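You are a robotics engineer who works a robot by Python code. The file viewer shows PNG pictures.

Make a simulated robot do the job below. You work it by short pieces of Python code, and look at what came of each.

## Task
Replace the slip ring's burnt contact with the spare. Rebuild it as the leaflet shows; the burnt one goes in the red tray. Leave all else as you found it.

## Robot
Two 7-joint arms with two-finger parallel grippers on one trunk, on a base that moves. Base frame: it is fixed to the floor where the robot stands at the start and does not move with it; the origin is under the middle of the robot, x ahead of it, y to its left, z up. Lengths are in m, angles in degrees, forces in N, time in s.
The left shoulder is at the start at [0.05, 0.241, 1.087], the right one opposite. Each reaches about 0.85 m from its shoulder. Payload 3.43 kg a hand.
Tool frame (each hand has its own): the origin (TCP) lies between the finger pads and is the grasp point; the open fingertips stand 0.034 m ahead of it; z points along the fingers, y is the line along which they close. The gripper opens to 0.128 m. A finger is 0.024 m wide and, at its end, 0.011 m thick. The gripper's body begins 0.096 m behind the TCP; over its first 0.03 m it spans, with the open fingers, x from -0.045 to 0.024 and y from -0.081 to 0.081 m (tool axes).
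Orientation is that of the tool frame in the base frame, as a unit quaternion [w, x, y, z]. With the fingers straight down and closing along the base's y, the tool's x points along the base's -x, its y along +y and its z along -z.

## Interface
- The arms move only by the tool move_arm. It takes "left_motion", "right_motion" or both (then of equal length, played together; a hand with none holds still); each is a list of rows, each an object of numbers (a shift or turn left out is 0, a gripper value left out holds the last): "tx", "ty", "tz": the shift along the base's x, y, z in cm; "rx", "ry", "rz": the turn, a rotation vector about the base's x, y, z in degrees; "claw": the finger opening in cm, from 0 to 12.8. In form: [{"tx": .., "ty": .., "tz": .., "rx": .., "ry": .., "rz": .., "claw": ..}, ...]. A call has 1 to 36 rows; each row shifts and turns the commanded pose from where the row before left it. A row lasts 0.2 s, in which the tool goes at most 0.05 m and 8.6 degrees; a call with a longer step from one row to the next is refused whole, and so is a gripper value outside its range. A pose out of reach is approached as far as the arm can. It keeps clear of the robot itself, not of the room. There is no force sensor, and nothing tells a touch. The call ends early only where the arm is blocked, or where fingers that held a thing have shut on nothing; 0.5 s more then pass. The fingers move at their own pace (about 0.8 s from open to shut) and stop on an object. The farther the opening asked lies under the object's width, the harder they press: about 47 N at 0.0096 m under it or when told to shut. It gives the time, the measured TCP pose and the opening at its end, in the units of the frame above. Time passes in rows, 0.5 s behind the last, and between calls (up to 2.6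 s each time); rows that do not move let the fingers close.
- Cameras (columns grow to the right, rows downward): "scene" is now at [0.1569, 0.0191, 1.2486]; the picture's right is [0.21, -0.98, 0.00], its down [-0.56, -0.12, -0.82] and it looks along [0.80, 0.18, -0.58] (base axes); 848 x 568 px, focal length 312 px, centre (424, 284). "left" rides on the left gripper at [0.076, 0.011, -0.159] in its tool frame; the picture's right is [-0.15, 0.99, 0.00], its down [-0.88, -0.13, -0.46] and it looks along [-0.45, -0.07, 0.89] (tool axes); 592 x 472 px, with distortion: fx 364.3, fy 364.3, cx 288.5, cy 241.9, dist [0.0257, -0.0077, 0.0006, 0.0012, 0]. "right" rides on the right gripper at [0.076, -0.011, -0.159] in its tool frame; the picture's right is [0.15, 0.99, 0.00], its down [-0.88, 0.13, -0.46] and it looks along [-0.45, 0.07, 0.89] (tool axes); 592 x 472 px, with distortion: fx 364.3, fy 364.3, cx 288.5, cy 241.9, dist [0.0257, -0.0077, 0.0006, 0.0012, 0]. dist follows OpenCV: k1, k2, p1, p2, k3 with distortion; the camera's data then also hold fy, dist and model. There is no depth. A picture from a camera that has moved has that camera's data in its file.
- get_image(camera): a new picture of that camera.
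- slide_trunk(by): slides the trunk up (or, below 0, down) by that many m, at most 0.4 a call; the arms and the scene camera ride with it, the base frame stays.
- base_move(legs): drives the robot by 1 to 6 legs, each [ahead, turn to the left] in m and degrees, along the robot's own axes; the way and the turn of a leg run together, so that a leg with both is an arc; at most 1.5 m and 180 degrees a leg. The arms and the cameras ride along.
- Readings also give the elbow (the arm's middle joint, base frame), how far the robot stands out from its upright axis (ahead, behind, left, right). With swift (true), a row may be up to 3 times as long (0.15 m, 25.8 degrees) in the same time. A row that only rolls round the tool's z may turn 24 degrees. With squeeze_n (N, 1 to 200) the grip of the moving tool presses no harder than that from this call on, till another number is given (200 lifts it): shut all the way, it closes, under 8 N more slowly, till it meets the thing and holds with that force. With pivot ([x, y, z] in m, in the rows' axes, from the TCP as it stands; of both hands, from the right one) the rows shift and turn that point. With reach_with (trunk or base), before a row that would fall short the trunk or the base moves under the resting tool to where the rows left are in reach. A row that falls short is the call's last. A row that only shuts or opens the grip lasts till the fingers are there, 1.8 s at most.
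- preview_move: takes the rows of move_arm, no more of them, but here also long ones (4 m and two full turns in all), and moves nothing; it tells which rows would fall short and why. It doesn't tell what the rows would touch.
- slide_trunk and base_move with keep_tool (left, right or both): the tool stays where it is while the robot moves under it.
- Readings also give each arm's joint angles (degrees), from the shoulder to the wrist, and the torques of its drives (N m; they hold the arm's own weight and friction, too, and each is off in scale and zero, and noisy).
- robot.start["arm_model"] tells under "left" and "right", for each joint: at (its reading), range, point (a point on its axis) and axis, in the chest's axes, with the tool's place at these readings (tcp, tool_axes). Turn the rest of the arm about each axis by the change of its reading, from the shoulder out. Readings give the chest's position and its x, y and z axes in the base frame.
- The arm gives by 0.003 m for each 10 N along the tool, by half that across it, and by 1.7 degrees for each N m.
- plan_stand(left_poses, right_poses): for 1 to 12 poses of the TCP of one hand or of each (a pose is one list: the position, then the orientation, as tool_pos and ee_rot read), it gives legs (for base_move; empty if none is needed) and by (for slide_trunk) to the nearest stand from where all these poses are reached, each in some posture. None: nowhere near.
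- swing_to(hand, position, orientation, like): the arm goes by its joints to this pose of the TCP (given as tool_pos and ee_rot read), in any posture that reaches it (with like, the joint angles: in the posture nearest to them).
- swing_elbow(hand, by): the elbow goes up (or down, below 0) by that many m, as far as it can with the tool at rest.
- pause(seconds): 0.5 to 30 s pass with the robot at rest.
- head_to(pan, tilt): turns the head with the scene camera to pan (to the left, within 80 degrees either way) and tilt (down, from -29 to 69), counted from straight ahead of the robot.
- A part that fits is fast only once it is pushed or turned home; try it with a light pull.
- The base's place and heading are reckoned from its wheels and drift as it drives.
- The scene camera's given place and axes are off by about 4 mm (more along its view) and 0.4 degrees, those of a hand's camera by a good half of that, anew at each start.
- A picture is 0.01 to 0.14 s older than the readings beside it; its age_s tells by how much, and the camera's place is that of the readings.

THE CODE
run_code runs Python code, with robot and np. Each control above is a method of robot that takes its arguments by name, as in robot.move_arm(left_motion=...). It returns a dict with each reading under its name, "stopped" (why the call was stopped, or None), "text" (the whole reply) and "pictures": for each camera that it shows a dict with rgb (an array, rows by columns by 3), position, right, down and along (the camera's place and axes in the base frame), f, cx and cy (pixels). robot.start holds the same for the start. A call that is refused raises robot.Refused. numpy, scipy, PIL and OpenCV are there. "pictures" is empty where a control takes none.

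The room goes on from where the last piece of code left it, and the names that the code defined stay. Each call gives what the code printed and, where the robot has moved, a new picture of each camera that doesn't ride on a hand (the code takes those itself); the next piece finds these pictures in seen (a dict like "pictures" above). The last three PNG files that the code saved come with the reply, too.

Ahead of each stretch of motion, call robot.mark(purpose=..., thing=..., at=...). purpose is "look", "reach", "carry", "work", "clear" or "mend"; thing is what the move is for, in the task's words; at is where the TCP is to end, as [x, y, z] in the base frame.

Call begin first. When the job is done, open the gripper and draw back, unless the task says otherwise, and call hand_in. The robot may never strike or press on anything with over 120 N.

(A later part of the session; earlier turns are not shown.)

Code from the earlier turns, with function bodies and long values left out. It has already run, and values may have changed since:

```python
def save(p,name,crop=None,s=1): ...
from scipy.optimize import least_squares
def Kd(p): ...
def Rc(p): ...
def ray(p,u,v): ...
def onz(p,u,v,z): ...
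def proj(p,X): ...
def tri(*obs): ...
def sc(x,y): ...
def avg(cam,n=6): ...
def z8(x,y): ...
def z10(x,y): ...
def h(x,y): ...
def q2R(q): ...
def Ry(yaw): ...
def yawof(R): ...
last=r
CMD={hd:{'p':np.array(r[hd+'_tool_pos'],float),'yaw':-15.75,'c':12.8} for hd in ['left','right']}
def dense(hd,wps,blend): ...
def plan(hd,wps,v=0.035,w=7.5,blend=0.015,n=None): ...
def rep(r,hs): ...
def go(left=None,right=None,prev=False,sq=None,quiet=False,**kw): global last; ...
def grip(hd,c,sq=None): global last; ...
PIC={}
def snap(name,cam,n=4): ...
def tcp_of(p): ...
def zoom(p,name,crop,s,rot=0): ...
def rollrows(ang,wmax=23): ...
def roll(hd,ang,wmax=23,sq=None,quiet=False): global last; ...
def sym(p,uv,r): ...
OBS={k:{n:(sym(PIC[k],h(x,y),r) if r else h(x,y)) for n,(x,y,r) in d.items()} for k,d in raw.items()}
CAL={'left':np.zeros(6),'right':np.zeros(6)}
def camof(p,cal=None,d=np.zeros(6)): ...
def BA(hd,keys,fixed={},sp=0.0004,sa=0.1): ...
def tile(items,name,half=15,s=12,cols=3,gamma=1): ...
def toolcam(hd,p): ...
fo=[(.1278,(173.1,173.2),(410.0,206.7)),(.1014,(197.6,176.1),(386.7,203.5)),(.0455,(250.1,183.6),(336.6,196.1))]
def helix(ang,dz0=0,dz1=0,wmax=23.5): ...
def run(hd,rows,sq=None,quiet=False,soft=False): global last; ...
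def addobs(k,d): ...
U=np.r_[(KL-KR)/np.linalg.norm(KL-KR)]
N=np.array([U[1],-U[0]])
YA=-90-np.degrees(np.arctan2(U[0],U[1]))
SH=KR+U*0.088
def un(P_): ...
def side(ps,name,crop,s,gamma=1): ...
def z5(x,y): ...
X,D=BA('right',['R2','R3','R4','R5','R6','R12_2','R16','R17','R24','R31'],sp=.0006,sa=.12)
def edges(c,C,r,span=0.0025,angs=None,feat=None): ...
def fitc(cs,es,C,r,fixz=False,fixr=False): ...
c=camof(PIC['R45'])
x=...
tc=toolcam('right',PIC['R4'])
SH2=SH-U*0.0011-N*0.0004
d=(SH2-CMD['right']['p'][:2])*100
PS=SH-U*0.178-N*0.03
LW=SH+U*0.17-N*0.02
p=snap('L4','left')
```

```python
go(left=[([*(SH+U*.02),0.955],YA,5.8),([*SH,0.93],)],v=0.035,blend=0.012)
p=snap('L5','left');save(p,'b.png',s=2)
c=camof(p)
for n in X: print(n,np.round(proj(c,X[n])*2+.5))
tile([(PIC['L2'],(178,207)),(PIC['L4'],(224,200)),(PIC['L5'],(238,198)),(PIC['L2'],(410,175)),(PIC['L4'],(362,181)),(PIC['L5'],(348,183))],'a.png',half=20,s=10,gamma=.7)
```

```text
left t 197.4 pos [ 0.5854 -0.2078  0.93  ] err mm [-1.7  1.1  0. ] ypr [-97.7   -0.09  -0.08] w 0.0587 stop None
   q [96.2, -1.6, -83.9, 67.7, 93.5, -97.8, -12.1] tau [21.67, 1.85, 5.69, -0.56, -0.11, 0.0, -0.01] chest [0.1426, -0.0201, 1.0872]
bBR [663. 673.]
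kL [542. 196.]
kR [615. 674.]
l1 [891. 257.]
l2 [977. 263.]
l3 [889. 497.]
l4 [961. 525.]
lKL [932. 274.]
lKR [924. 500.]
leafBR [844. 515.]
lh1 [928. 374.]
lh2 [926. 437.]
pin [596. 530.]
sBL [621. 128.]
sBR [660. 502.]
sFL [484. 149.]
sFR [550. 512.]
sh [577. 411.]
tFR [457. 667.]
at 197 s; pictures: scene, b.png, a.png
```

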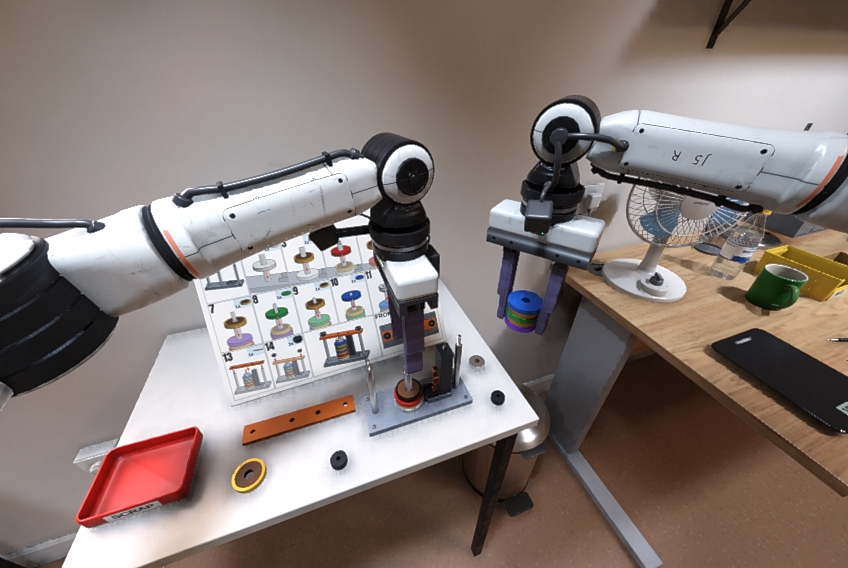

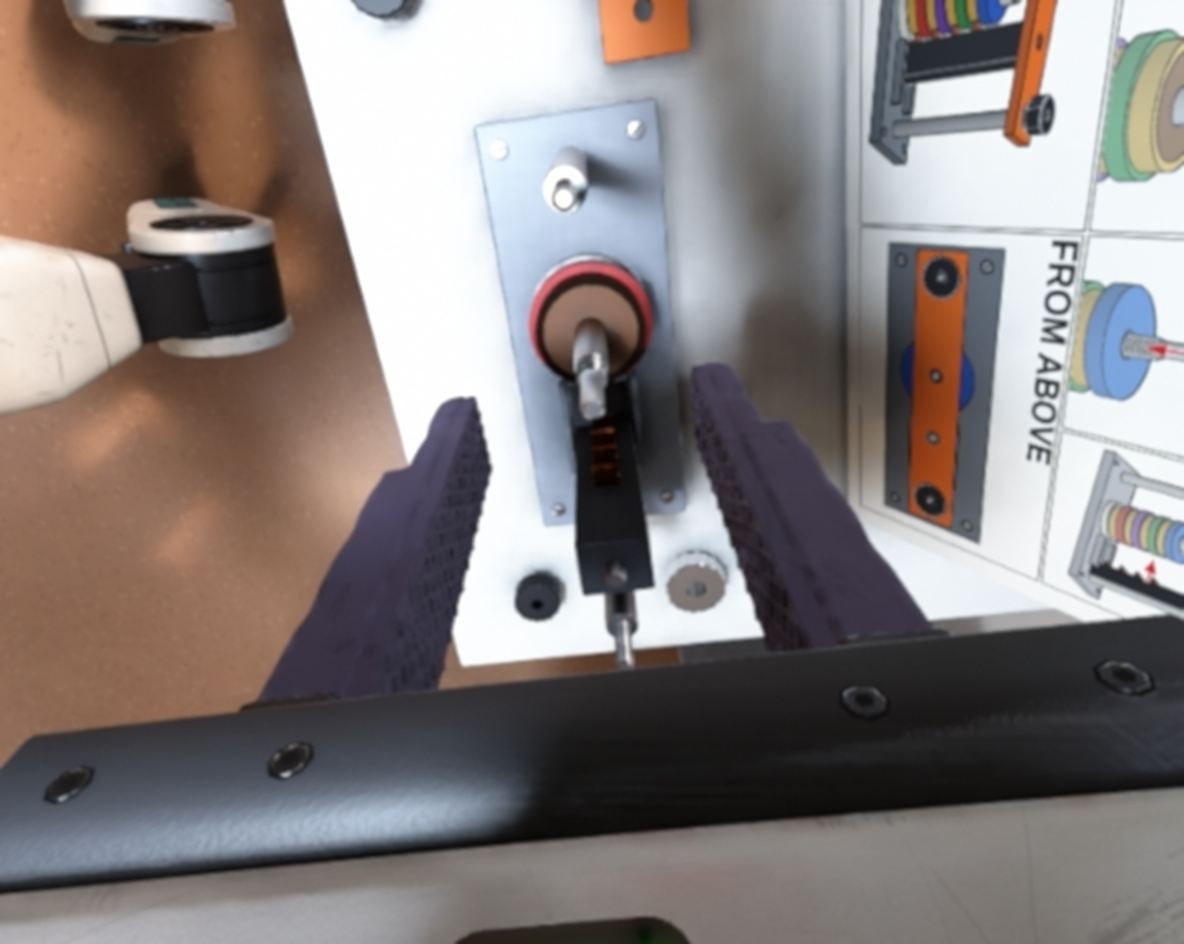

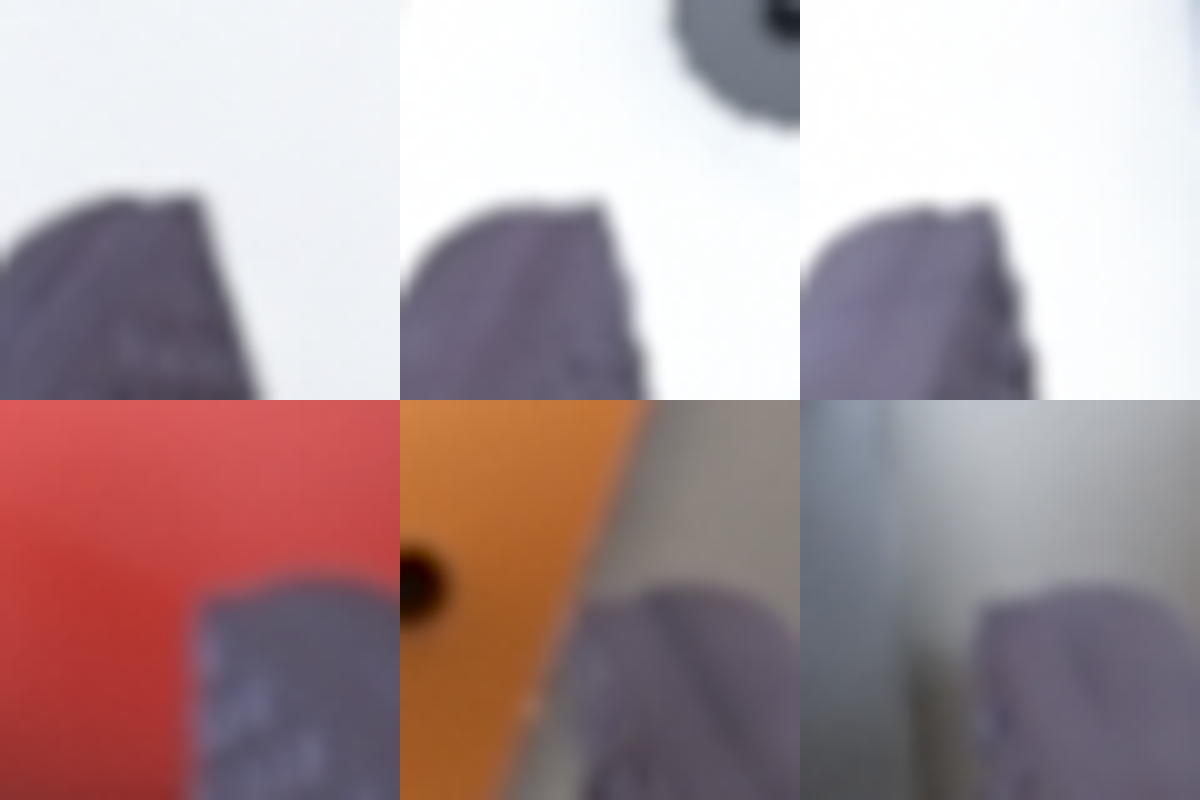

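```python
tc=toolcam('right',PIC['R4'])
fc=np.mean([(onz(tc,*b,.031)+onz(tc,*a,.031))/2 for w,a,b in fo],0);fg=np.mean([(onz(tc,*b,.031)-onz(tc,*a,.031))[1]-w for w,a,b in fo]);print(fc,fg,[(onz(tc,*b,.031)-onz(tc,*a,.031))[0] for w,a,b in fo])
foL=[(.1281,(178.0,205.6),(408.9,174.4)),(.0741,(224.4,199.1),(359.9,180.7)),(.0587,(237.3,197.3),(345.2,182.8))]
addobs('L5',{'sFL':(499,149,0),'sBL':(635.5,128,0),'sFR':(559,510,0),'sBR':(667,496,0),'kL':(563.5,197,3),'sh':(593,409,0),'l1':(901,260,3),'l2':(987,266,3),'l3':(895,497,3),'l4':(967,525,3),'lKL':(941,276,3),'lKR':(930,499,3),'lh1':(936,376,3),'lh2':(933,437,3)})
addobs('L4',{'sFL':(525,482.5,0),'sBL':(623.5,506,0),'kL':(566,667,0),'spare':(609.5,88.5,0),'leafBL':(946,70,0)})
addobs('L2',{'spare':(496,310,0),'leafBL':(647,523,0),'tFL':(926,17,0)});OBS['L2']['sFL']=(522/7-.43,190+162/7-.43);OBS['L2']['sBL']=(707/7-.43,190+477/7-.43)
addobs('L3',{'leafBL':(481,632,0),'tFL':(675,219,0),'sBL':(65,630,0)})
keys=['L2','L3','L4','L5'];names=['spare','leafBL','tFL']
X0=[tri(*[(camof(PIC[k]),*OBS[k][n]) for k in keys if n in OBS[k]])[0] for n in names]
def f(x):
    cal=x[:6];CAL['left']=cal;Dd=x[6:30].reshape(-1,6);off=x[30:33];XX=dict(X);XX.update(zip(names,x[33:].reshape(-1,3)))
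    res=[cal[:3]/.002,cal[3:]/np.radians(.25),np.ravel(Dd[:,:3])/.0007,np.ravel(Dd[:,3:])/np.radians(.15),off/.0015]
    tl=toolcam('left',PIC['L5'])
    for w,a,b in foL: res.append(np.ravel(proj(tl,[fc-[0,(w+fg)/2,0],fc+[0,(w+fg)/2,0]])-np.array([a,b]))/.4)
    for k,d in zip(keys,Dd):
        c=camof(PIC[k],cal,d+np.r_[off,0,0,0]);ns=list(OBS[k]);res.append(np.ravel(proj(c,[XX[n] for n in ns])-np.array([OBS[k][n] for n in ns]))/.4)
    return np.concatenate(res)
o=least_squares(f,np.r_[np.zeros(33),np.ravel(X0)],x_scale=1e-3,loss='soft_l1');x=o.x;CAL['left']=x[:6].copy()
print('cal',x[:3]*1e3,np.degrees(x[3:6]),'off',x[30:33]*1e3,'rms',np.sqrt(np.mean(o.fun[33:]**2))*.4, o.fun[33:45]*.4)
DL={k:d+np.r_[x[30:33],0,0,0] for k,d in zip(keys,x[6:30].reshape(-1,6))}
for k,d in DL.items(): print(k,d[:3]*1e3,np.degrees(d[3:]))
XL=dict(zip(names,x[33:].reshape(-1,3)));print(XL)
c=camof(PIC['L5'],d=DL['L5']);xx=np.r_[SH,.8085,.018]
for it in range(3): xx,m,n=fitc([c],[edges(c,np.r_[xx[:2],.8085],xx[3],.002,feat=[1,1,1])],np.r_[xx[:2],.8085],xx[3],fixz=True)
print('burnt',un(xx),xx,m,n)
tl=toolcam('left',PIC['L5']);print('shaft tip in tool',onz(tl,*OBS['L5']['sh'],0.93+DL['L5'][2]-X['sh'][2]))
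```

```text
[0.0109 0.0003 0.031 ] 0.0025441587233956606 [np.float64(0.0004456824617277977), np.float64(-1.0647359487719887e-05), np.float64(1.4668505338891191e-05)]
cal [ 1.1033 -2.2633 -5.4744] [ 0.2317  0.0774 -0.3343] off [-1.3485  0.0559 -0.6099] rms 0.35815751477416263 [-0.0256 -0.2962  0.2182 -0.1819 -0.2585  0.0588 -0.4204  0.2595  0.1309  0.0842  0.3346  0.0476]
L2 [-1.1238  0.1255 -0.6166] [-0.0401  0.0494  0.0239]
L3 [-1.5289 -0.1291 -0.7504] [0.005  0.0275 0.0334]
L4 [-1.2754 -0.1837  1.148 ] [ 0.1087  0.0083 -0.0241]
L5 [-1.7231  0.4575 -2.0438] [-0.2253  0.0477  0.1278]
{'spare': array([0.5888, 0.0491, 0.7689]), 'leafBL': array([0.7284, 0.0721, 0.7657]), 'tFL': array([0.5542, 0.2617, 0.7624])}
burnt [-0.1  0.5] [ 0.5875 -0.2091  0.8085  0.0187] 0.08161867718528039 72
shaft tip in tool [-0.0004  0.002   0.0376]
at 197 s; pictures: none, as the robot has not moved
```

```python
SHL=np.array([0.5874,-0.2092])-DL['L5'][:2];RB=xx[3]
go(left=[([*SHL,0.90],),([*SHL,0.837],None,5.5)],v=0.025)
p=snap('L6','left');zoom(p,'a.png',(190,100,390,340),4);zoom(snap('S15','scene'),'c.png',(360,330,470,430),9)
def intool(p,z,r,feat=None,span=.002,angs=None,fixr=False,C=(0,0)):
    tl=toolcam(p['cam'],p);x=np.r_[C,z,r]
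    for it in range(3):
        x,m,n=fitc([tl],[edges(tl,x[:3],x[3],span,angs,feat)],x[:3],x[3],fixz=not fixr,fixr=fixr)
        if fixr: x[3]=r
        else: x[2]=z
    return np.round(x*1e3,2),round(m,2),n
print(intool(p,.0275,RB,[1,1,1],angs=np.arange(-150,151,5)),intool(p,.0275,RB,[1,1,1],angs=np.arange(-150,151,5),fixr=True))
save(p,'b.png',s=2)
```

```text
left t 199.0 pos [ 0.5895 -0.2102  0.8363] err mm [ 0.4 -0.5 -0.7] ypr [-97.7   -0.09  -0.08] w 0.0557 stop None
   q [87.3, -1.2, -89.2, 68.6, 87.2, -89.7, -12.2] tau [21.3, 0.94, 5.44, 0.25, -0.1, -0.03, -0.05] chest [0.1414, -0.02, 1.0887]
(array([ 0.09, -1.2 , 27.5 , 18.66]), 0.05, 61) (array([-0.21, -1.24, 28.25, 18.73]), 0.05, 61)
at 199 s; pictures: scene, a.png, c.png, b.png
```

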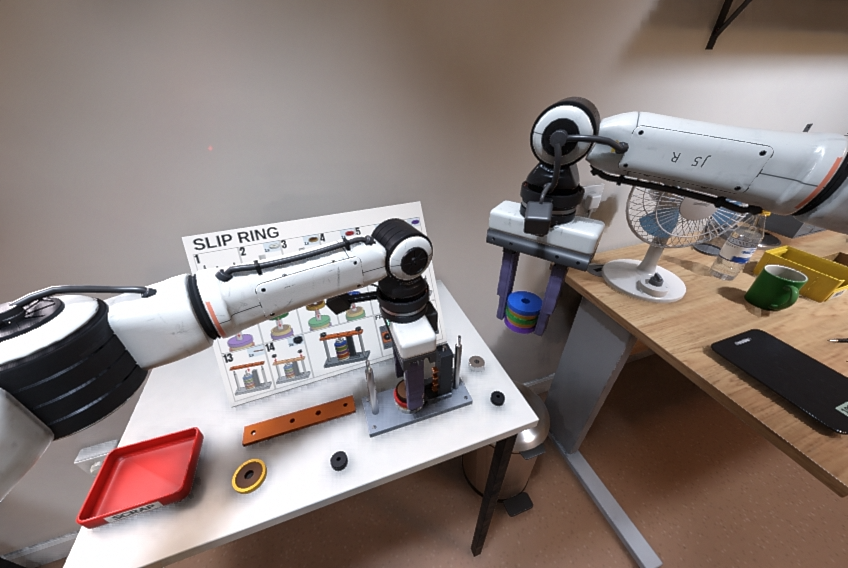

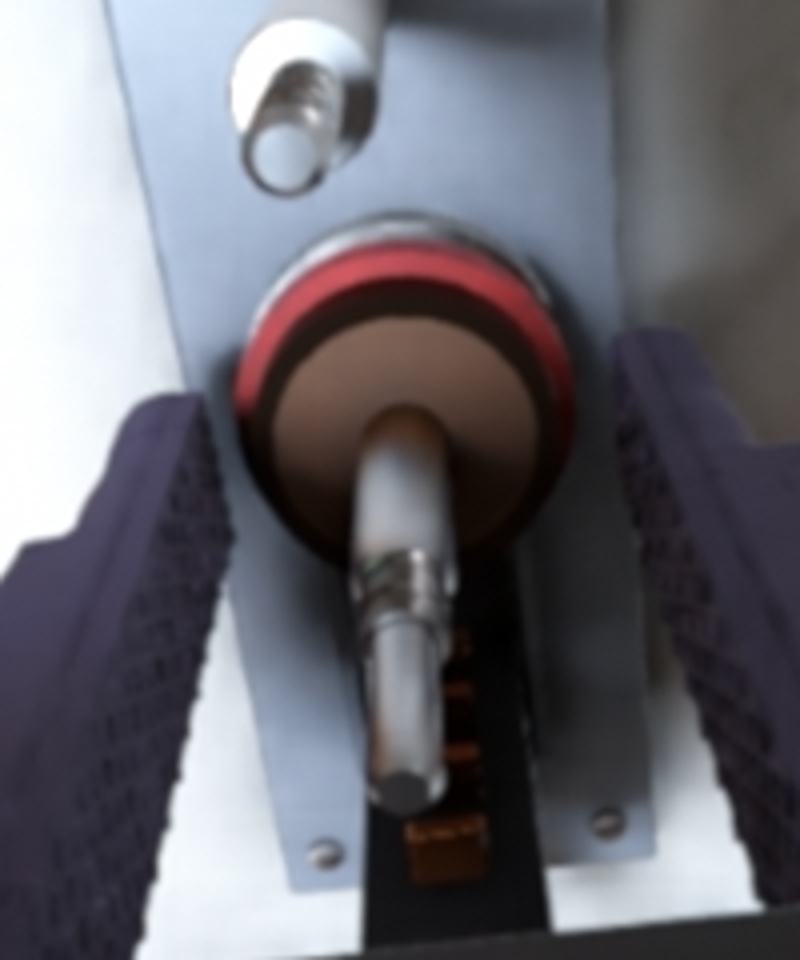

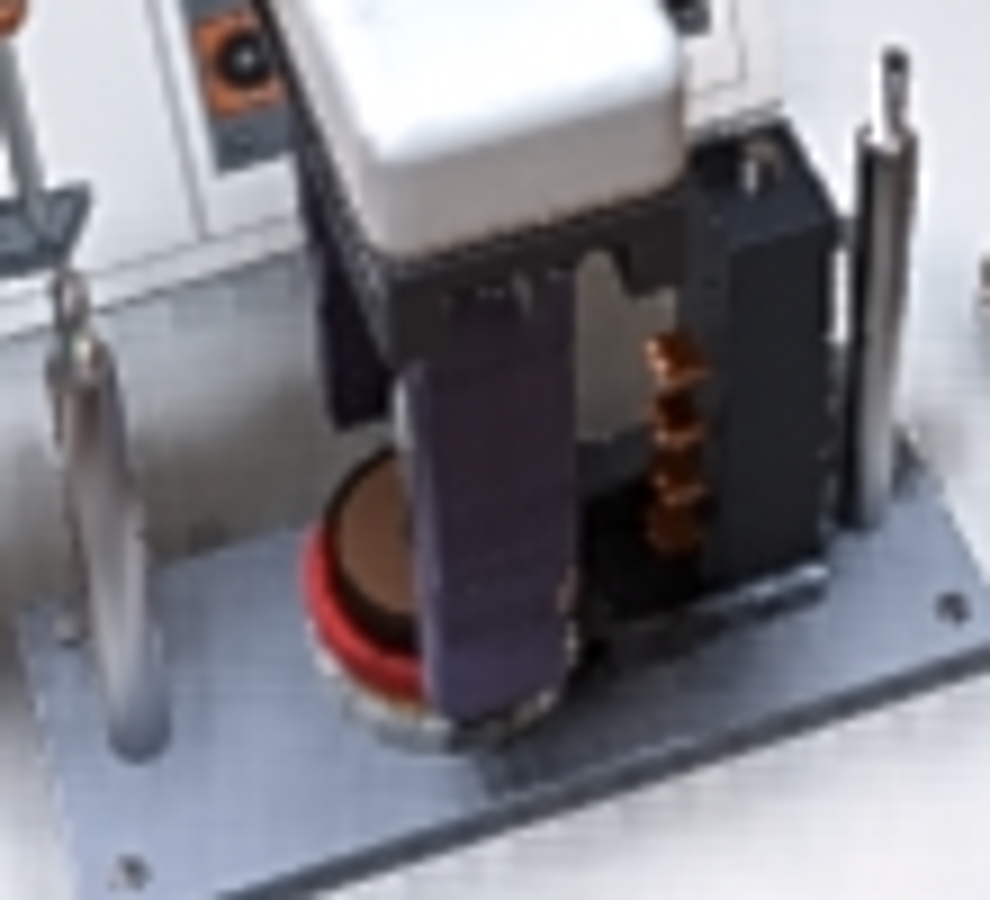

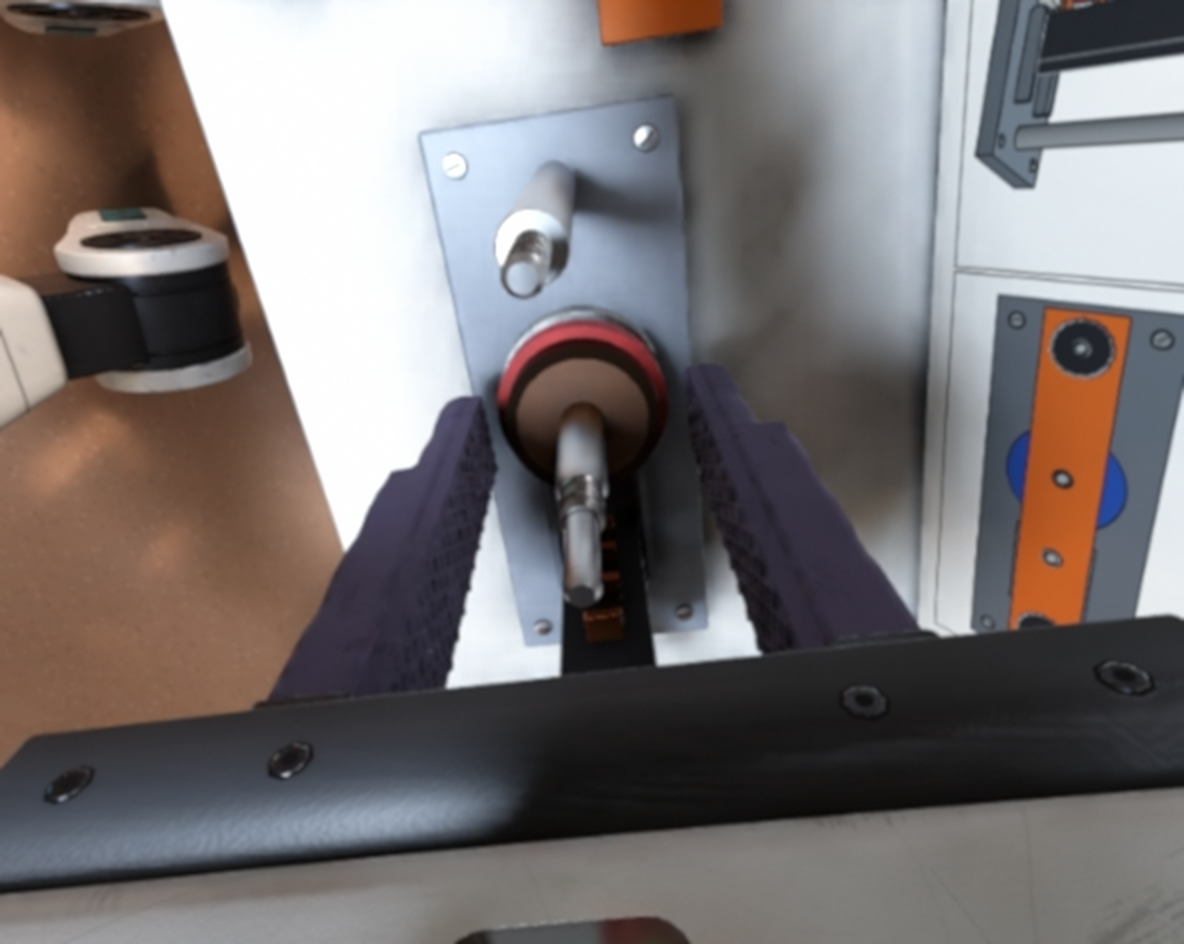

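```python
d=-N*0.13;SHL=SHL+d/100
run('left',[{'tx':float(d[0]),'ty':float(d[1]),'tz':-0.1,'claw':5.2},{'claw':0}],sq=22)
p=snap('L7','left');print(intool(p,.027,RB,[1,1,1],angs=np.arange(-150,151,5)),intool(p,.027,RB,[1,1,1],angs=np.arange(-150,151,5),fixr=True))
assert last['left_gripper_width']<0.047
# tray
for a,b in [((663,265),(457,432)),((938,197),(688,370)),((944,398),(724,541)),((700,464),(511,589))]: print('tray corner',tri((camof(PIC['L2'],d=DL['L2']),*h(*a)),(camof(PIC['L3'],d=DL['L3']),*h(*b))))
robot.mark(purpose='carry',thing='burnt contact',at=[0.655,0.18,0.802])
go(left=[([*SHL,0.926],)],v=0.015)
p=snap('L8','left');print(intool(p,.027,RB,[1,1,1],angs=np.arange(-150,151,5)))
side([PIC[k] for k in ['L7','L8']],'a.png',(200,60,390,340),3.5,.7);zoom(snap('S15','scene'),'c.png',(360,330,470,430),9)
```

```text
left t 200.3 pos [ 0.5872 -0.2086  0.8362] err mm [-0.6  0.9  0.2] ypr [-97.7   -0.16   0.01] w 0.043 stop None
   q [87.2, -1.1, -89.2, 69.0, 87.1, -89.7, -11.8] tau [21.68, 0.68, 5.74, -0.11, -0.03, -0.05, -0.12] chest [0.1415, -0.0201, 1.0886]
(array([-0.11,  0.21, 27.  , 18.65]), 0.05, 61) (array([-0.47,  0.17, 27.87, 18.73]), 0.05, 61)
tray corner (array([0.5977, 0.1291, 0.7911]), [0.0011, 0.0011])
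tray corner (array([0.6166, 0.2428, 0.7886]), [0.0012, 0.0012])
tray corner (array([0.7079, 0.2279, 0.7917]), [0.0011, 0.0011])
tray corner (array([0.6947, 0.1115, 0.7881]), [0.0005, 0.0005])
left t 202.5 pos [ 0.5875 -0.2075  0.9252] err mm [-0.3  2.  -0.8] ypr [-97.7   -0.09  -0.08] w 0.043 stop None
   q [95.8, -1.6, -83.9, 67.7, 93.1, -97.6, -12.2] tau [22.5, 0.8, 5.94, -0.41, -0.06, -0.08, -0.05] chest [0.1417, -0.0212, 1.0866]
(array([-0.15,  0.22, 27.  , 18.69]), 0.05, 61)
at 202 s; pictures: scene, a.png, c.png
```

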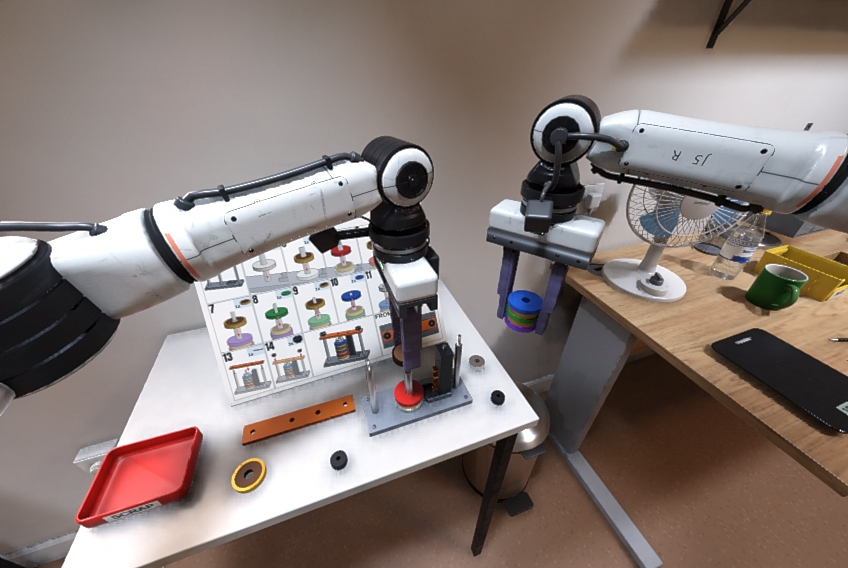

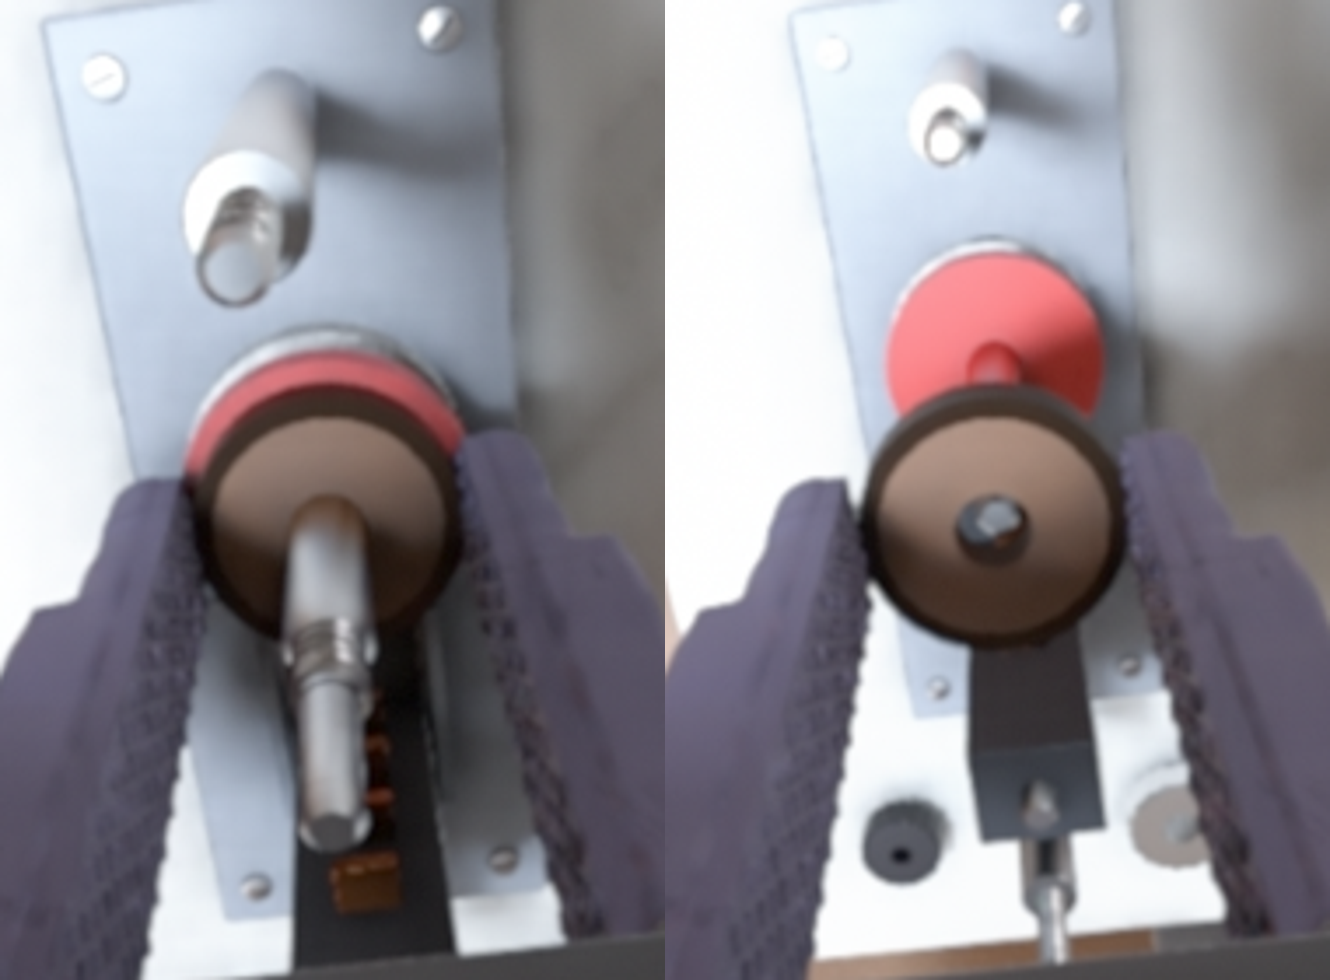

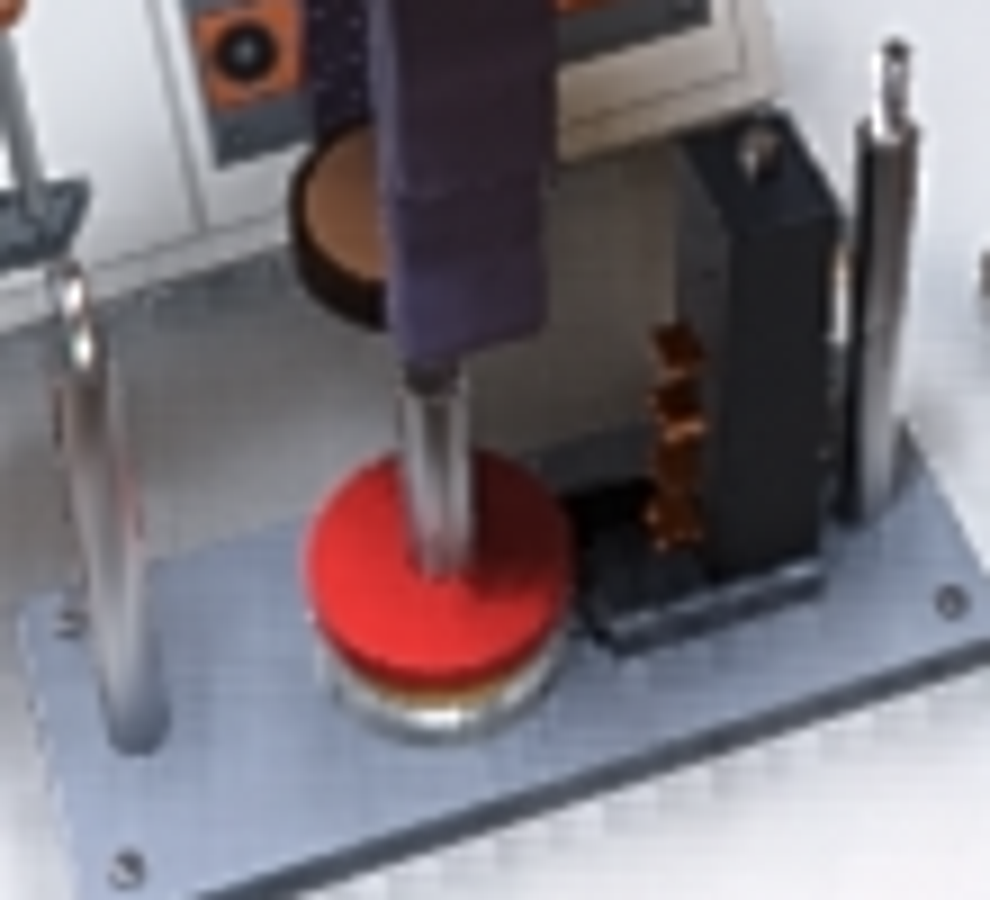

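```python
TR=np.array([0.655,0.178])
go(left=[([*SHL,0.965],),([*(SH+U*.12),0.965],YA+15),([*TR,0.90],-35),([*TR,0.812],)],v=0.035,blend=0.025)
snap('L9','left')
go(left=[([*TR,0.801],)],v=0.005)
p=snap('L10','left');save(p,'a.png',s=2);print(intool(p,.027,RB,[1,1,1]))
```

```text
left t 206.4 pos [0.6536 0.1786 0.8124] err mm [-1.4  0.6  0.4] ypr [-35.17   0.07   0.22] w 0.043 stop None
   q [81.8, 64.5, -86.9, 105.9, 85.3, -86.8, 22.1] tau [16.66, 2.54, 6.33, 0.43, 0.04, -0.16, -0.05] chest [0.1417, -0.0212, 1.0868]
left t 207.4 pos [0.655  0.1798 0.8029] err mm [0.  1.8 1.9] ypr [-35.17   0.03   0.11] w 0.043 stop None
   q [80.7, 64.2, -87.2, 105.1, 84.6, -85.7, 21.6] tau [14.15, 1.3, 5.27, -0.47, -0.15, 0.16, -0.1] chest [0.1412, -0.0212, 1.0869]
(array([-0.21,  0.19, 27.  , 18.72]), 0.05, 72)
at 207 s; pictures: scene, a.png
```

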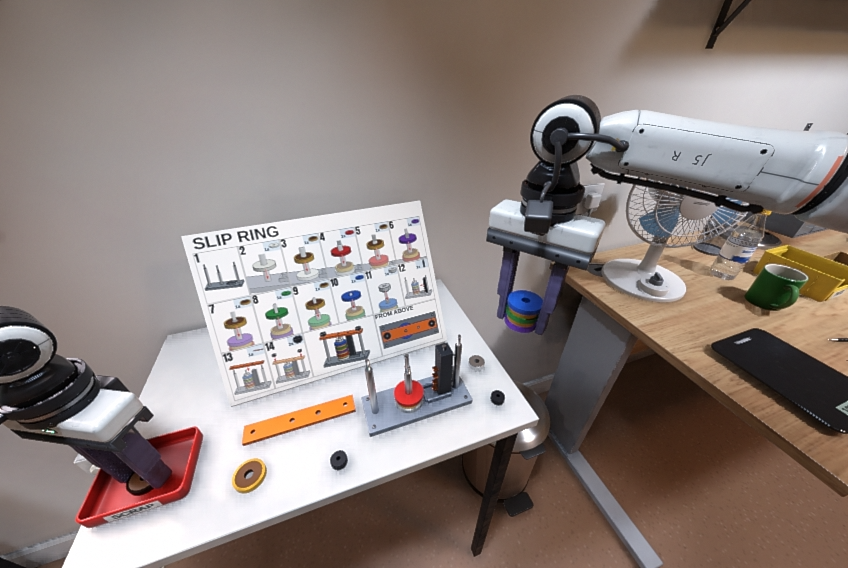

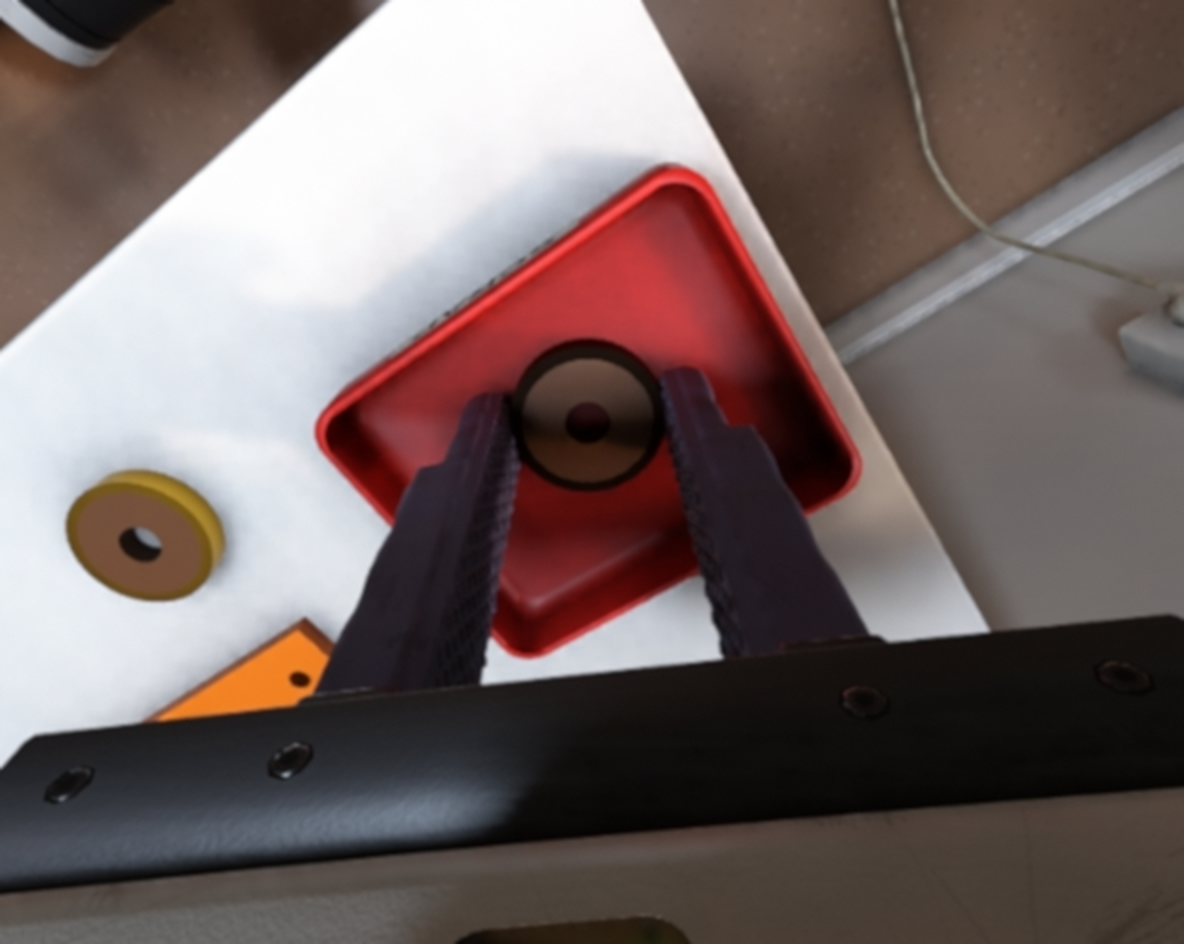

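```python
robot.mark(purpose='clear',thing='burnt contact',at=[*TR,0.86])
grip('left',5.4)
SP=XL['spare'][:2]+[0.001,0]
robot.mark(purpose='reach',thing='spare contact',at=[*SP,0.799])
go(left=[([*TR,0.865],),([*SP,0.865],-55,5.7),([*SP,0.82],)],v=0.03,blend=0.02)
p=snap('L11','left');save(p,'a.png',s=2)
print(intool(p,.048,RB,[0,-1,1],span=.003),intool(p,.048,RB,[0,-1,1],span=.003,fixr=True))
```

```text
left t 208.7 pos [0.6531 0.1787 0.8017] err mm [-1.9  0.7  0.7] ypr [-35.17   0.03   0.11] w 0.0539 stop None
   q [80.6, 64.4, -87.3, 105.5, 84.4, -85.6, 21.8] tau [16.44, 2.37, 5.94, 0.54, -0.01, -0.07, -0.02] chest [0.1417, -0.0211, 1.0868]
left t 211.1 pos [0.589  0.0508 0.8197] err mm [-0.8  1.7 -0.3] ypr [-55.03   0.05  -0.15] w 0.057 stop None
   q [83.7, 47.6, -88.6, 113.8, 85.0, -88.7, 26.9] tau [17.69, 1.58, 6.2, 0.71, 0.1, -0.08, -0.08] chest [0.1428, -0.0207, 1.0889]
(array([-2.69, -0.76, 48.  , 18.39]), 0.04, 72) (array([-4.18, -0.94, 51.96, 18.73]), 0.04, 72)
at 211 s; pictures: scene, a.png
```

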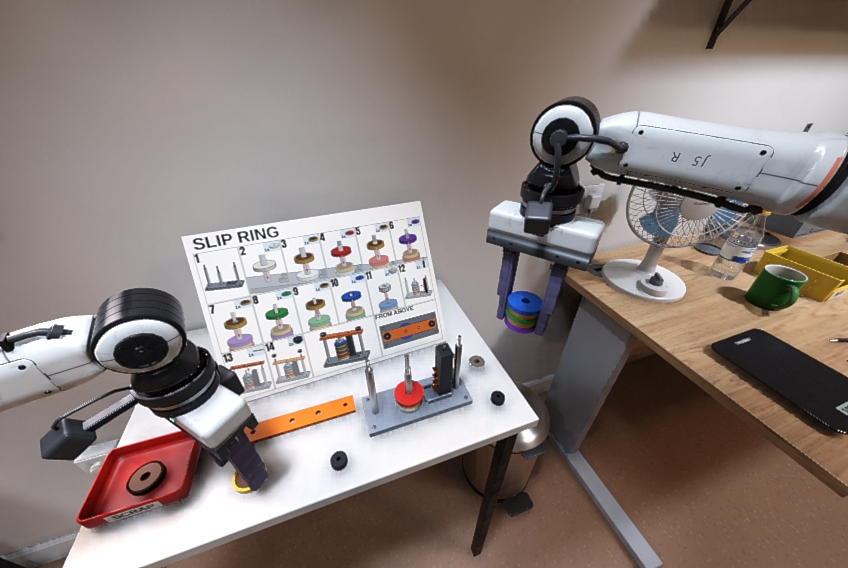

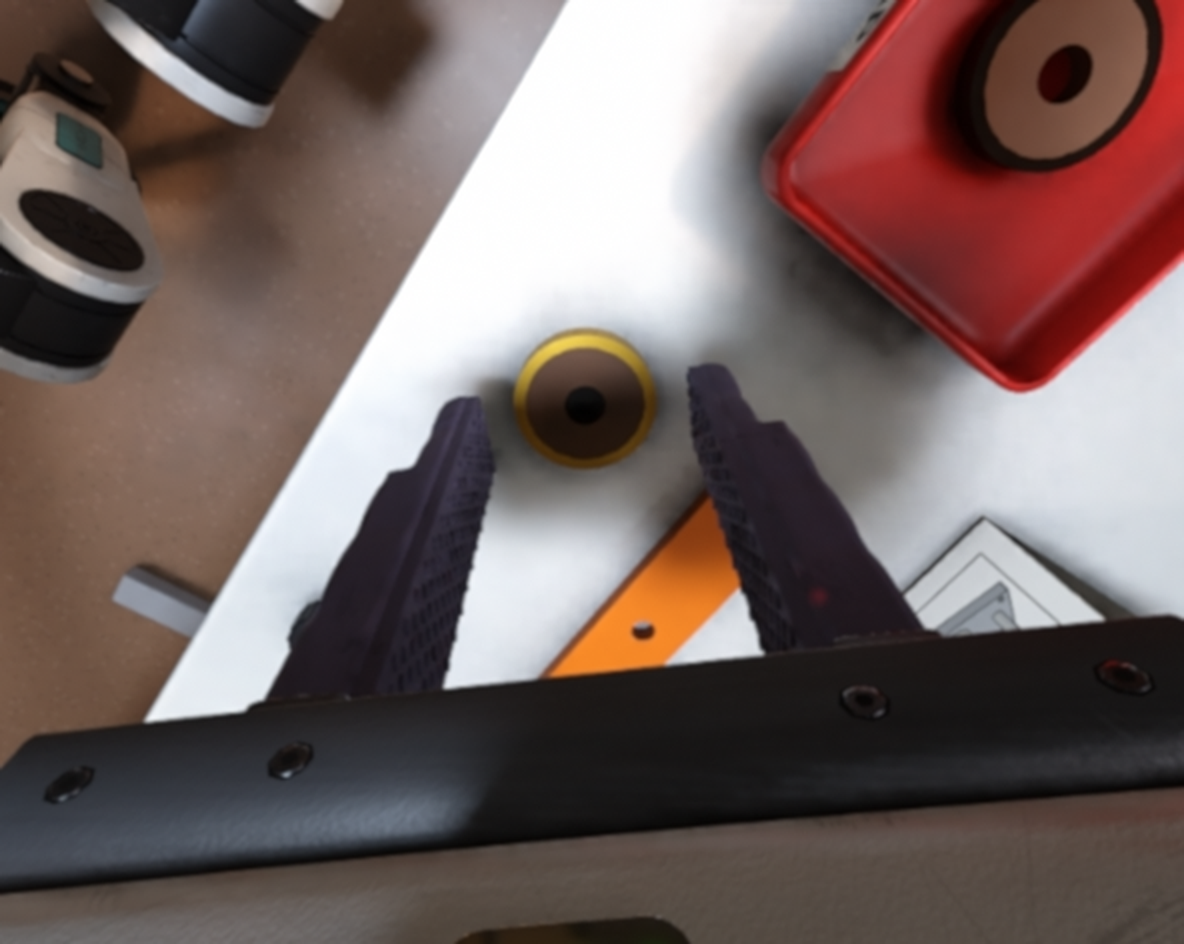

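```python
def t2b(hd,xy): return (Ry(CMD[hd]['yaw']).as_matrix()@np.r_[xy,0])[:2]
SP2=SP+t2b('left',[-0.0027,-0.001])
go(left=[([*SP2,0.809],),([*SP2,0.7988],None,5.3)],v=0.01)
p=snap('L12','left');print(intool(p,.0275,RB,[0,-1,1],span=.003))
grip('left',0,sq=25)
p=snap('L13','left');print(intool(p,.0275,RB,[0,-1,1],span=.003),'hole',intool(p,.0275,.0063,[-1,-1,-1],span=.0015))
print('burnt hole',intool(PIC['L10'],.0275,.0063,[-1,-1,-1],span=.0015))
side([PIC[k] for k in ['L10','L12','L13']],'a.png',(230,150,360,280),3.6,.7)
```

```text
left t 212.5 pos [0.5887 0.0474 0.7988] err mm [-1.9  1.1  0. ] ypr [-54.92   0.1   -0.31] w 0.0529 stop None
   q [81.4, 46.8, -89.7, 112.9, 82.5, -86.8, 27.0] tau [17.19, 1.63, 5.79, 1.04, -0.02, -0.05, -0.07] chest [0.1427, -0.0207, 1.0889]
(array([-0.67,  0.7 , 27.5 , 18.48]), 0.05, 72)
left t 213.7 pos [0.5888 0.0474 0.7987] err mm [-1.8  1.1 -0.1] ypr [-54.92   0.1   -0.31] w 0.0431 stop None
   q [81.4, 46.8, -89.7, 112.8, 82.5, -86.8, 27.0] tau [17.28, 0.72, 5.82, 0.56, -0.09, -0.07, -0.08] chest [0.1427, -0.0207, 1.0889]
(array([-0.76,  0.24, 27.5 , 18.47]), 0.04, 72) hole (array([-0.89,  0.19, 27.5 ,  6.32]), 0.07, 72)
burnt hole (array([-0.4 ,  0.21, 27.5 ,  6.32]), 0.05, 72)
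at 214 s; pictures: scene, a.png
```

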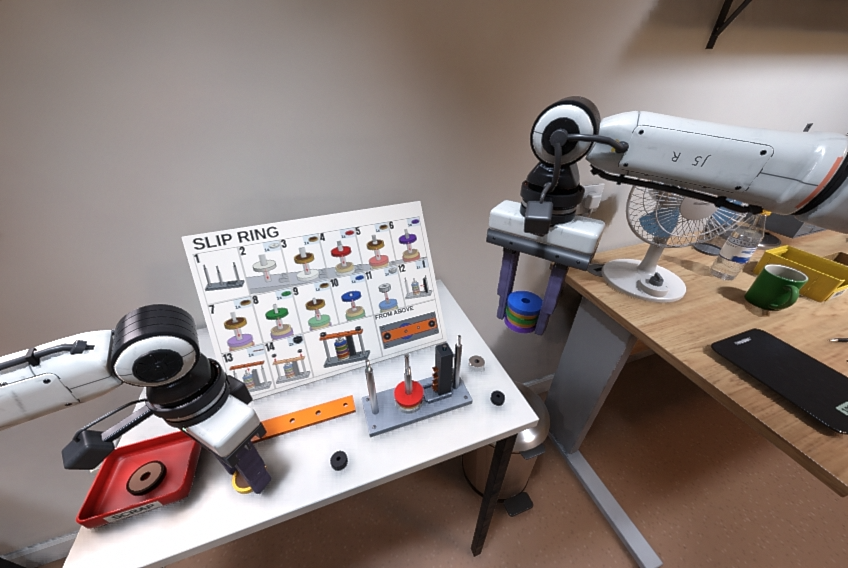

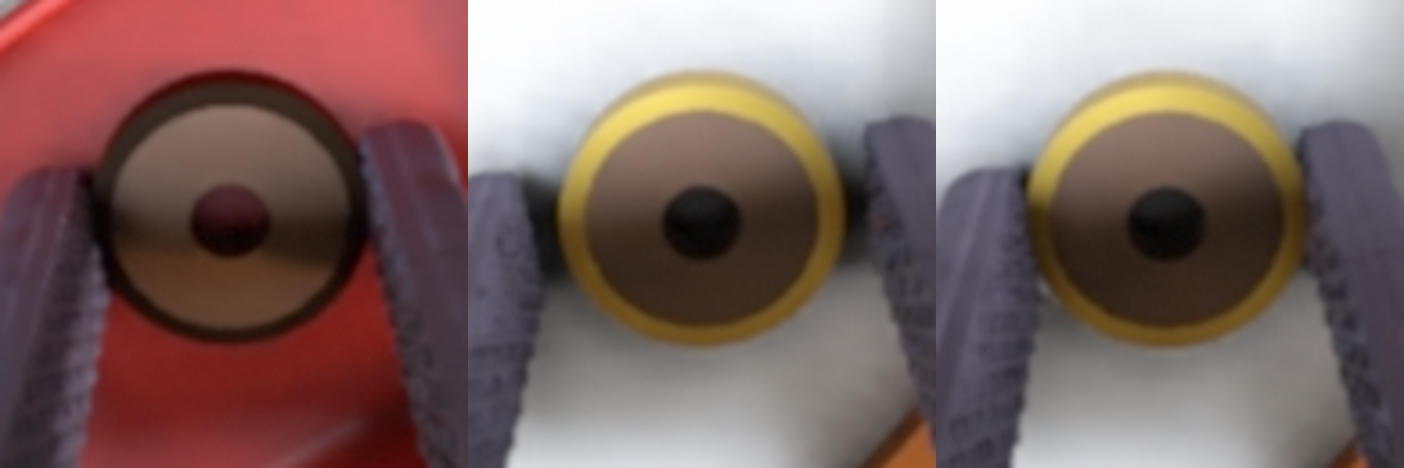

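```python
SHL2=SHL+U*0.0004+N*0.0003
robot.mark(purpose='carry',thing='spare contact',at=[*SHL2,0.836])
go(left=[([*SP2,0.85],),([*(SH+U*.15-N*.01),0.965],-85),([*SHL2,0.965],YA),([*SHL2,0.926],)],v=0.03,blend=0.02)
p=snap('L14','left');print(intool(p,.0275,RB,[0,-1,1],span=.003))
side([PIC[k] for k in ['L8','L14']],'a.png',(230,70,360,260),5,.7)
```

```text
left t 217.2 pos [ 0.5866 -0.2076  0.9263] err mm [-1.6  1.5  0.3] ypr [-97.7   -0.14   0.33] w 0.0431 stop None
   q [95.6, -1.6, -83.4, 68.0, 92.5, -97.9, -11.9] tau [21.74, 1.77, 5.9, -0.22, -0.12, -0.02, -0.04] chest [0.1414, -0.02, 1.0862]
(array([-0.74,  0.28, 27.5 , 18.51]), 0.04, 72)
at 217 s; pictures: scene, a.png
```

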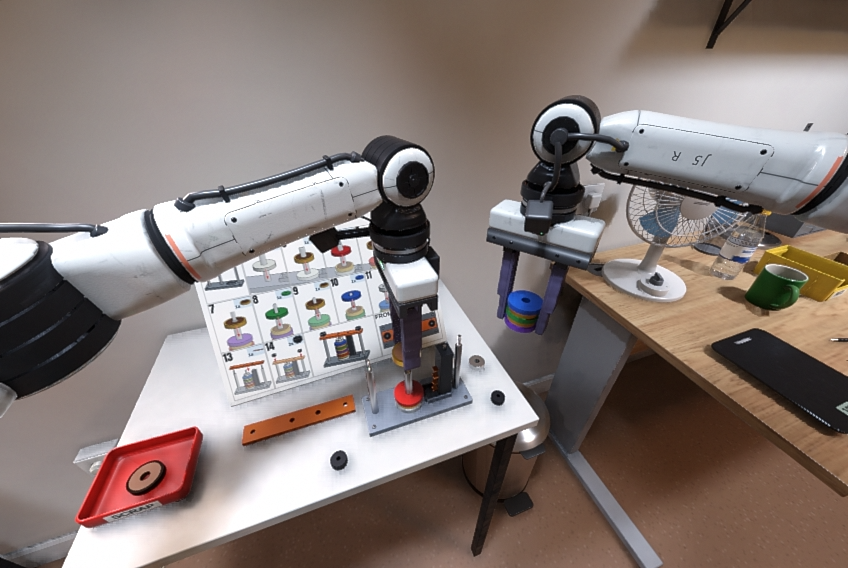

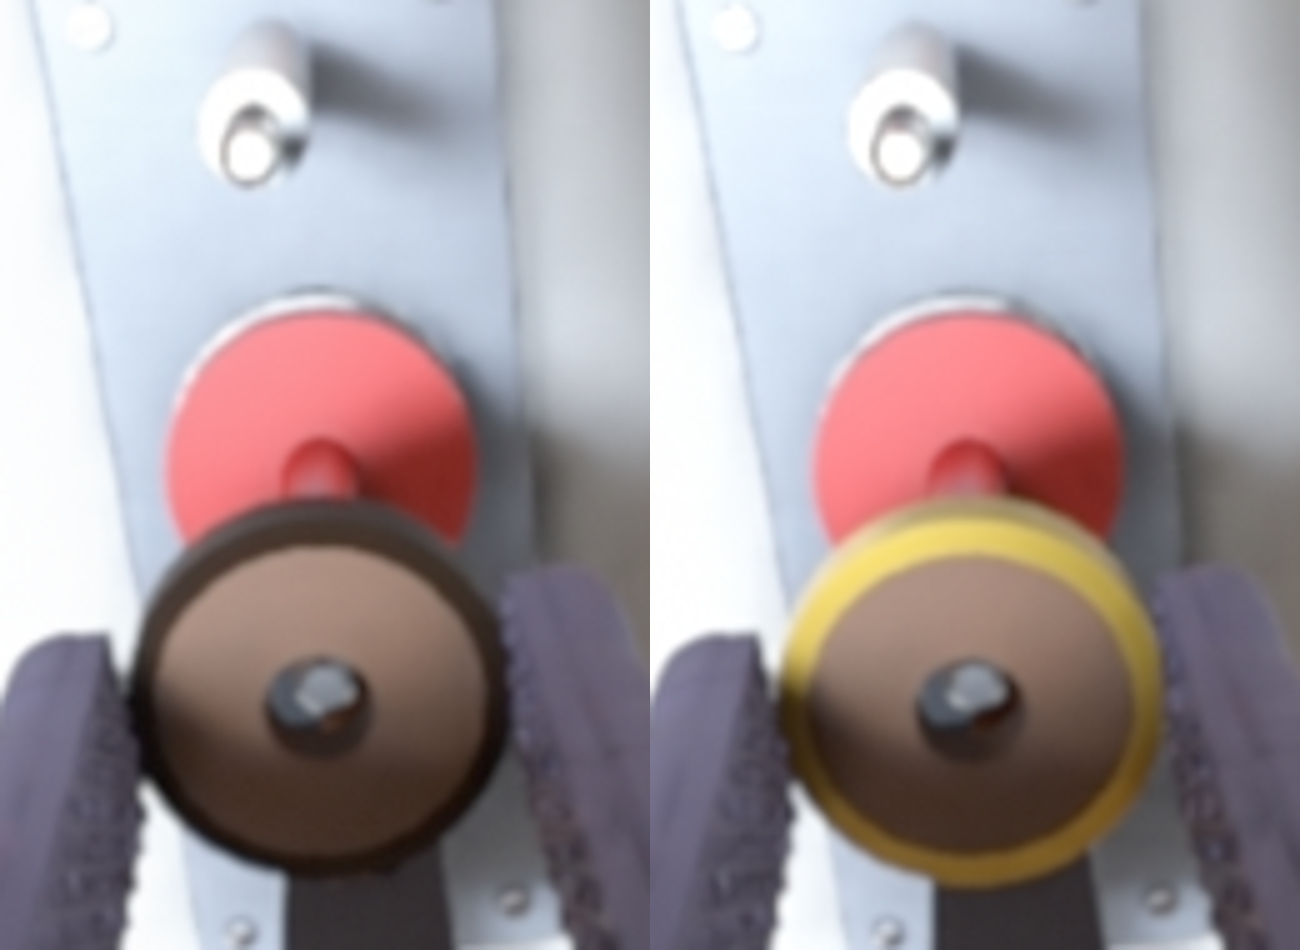

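```python
SHL2=SHL2-U*0.0003
go(left=[([*SHL2,0.889],)],v=0.012)
p=snap('L15','left');print(intool(p,.0275,RB,[0,-1,1],span=.003))
side([PIC[k] for k in ['L15']],'a.png',(245,165,345,265),9,.7)
print(proj(tl,[-.0009,.0002,0.889-0.001-0.8904]))
```

```text
left t 218.5 pos [ 0.5869 -0.209   0.8891] err mm [-1.2  0.4  0.1] ypr [-97.7   -0.14   0.33] w 0.0431 stop None
   q [93.2, -1.3, -86.8, 69.0, 91.6, -94.0, -11.6] tau [22.08, 1.34, 5.8, -0.38, -0.08, -0.06, -0.04] chest [0.1412, -0.0204, 1.0846]
(array([-0.7 ,  0.28, 27.5 , 18.48]), 0.05, 72)
[294.0724 235.0116]
at 219 s; pictures: scene, a.png
```

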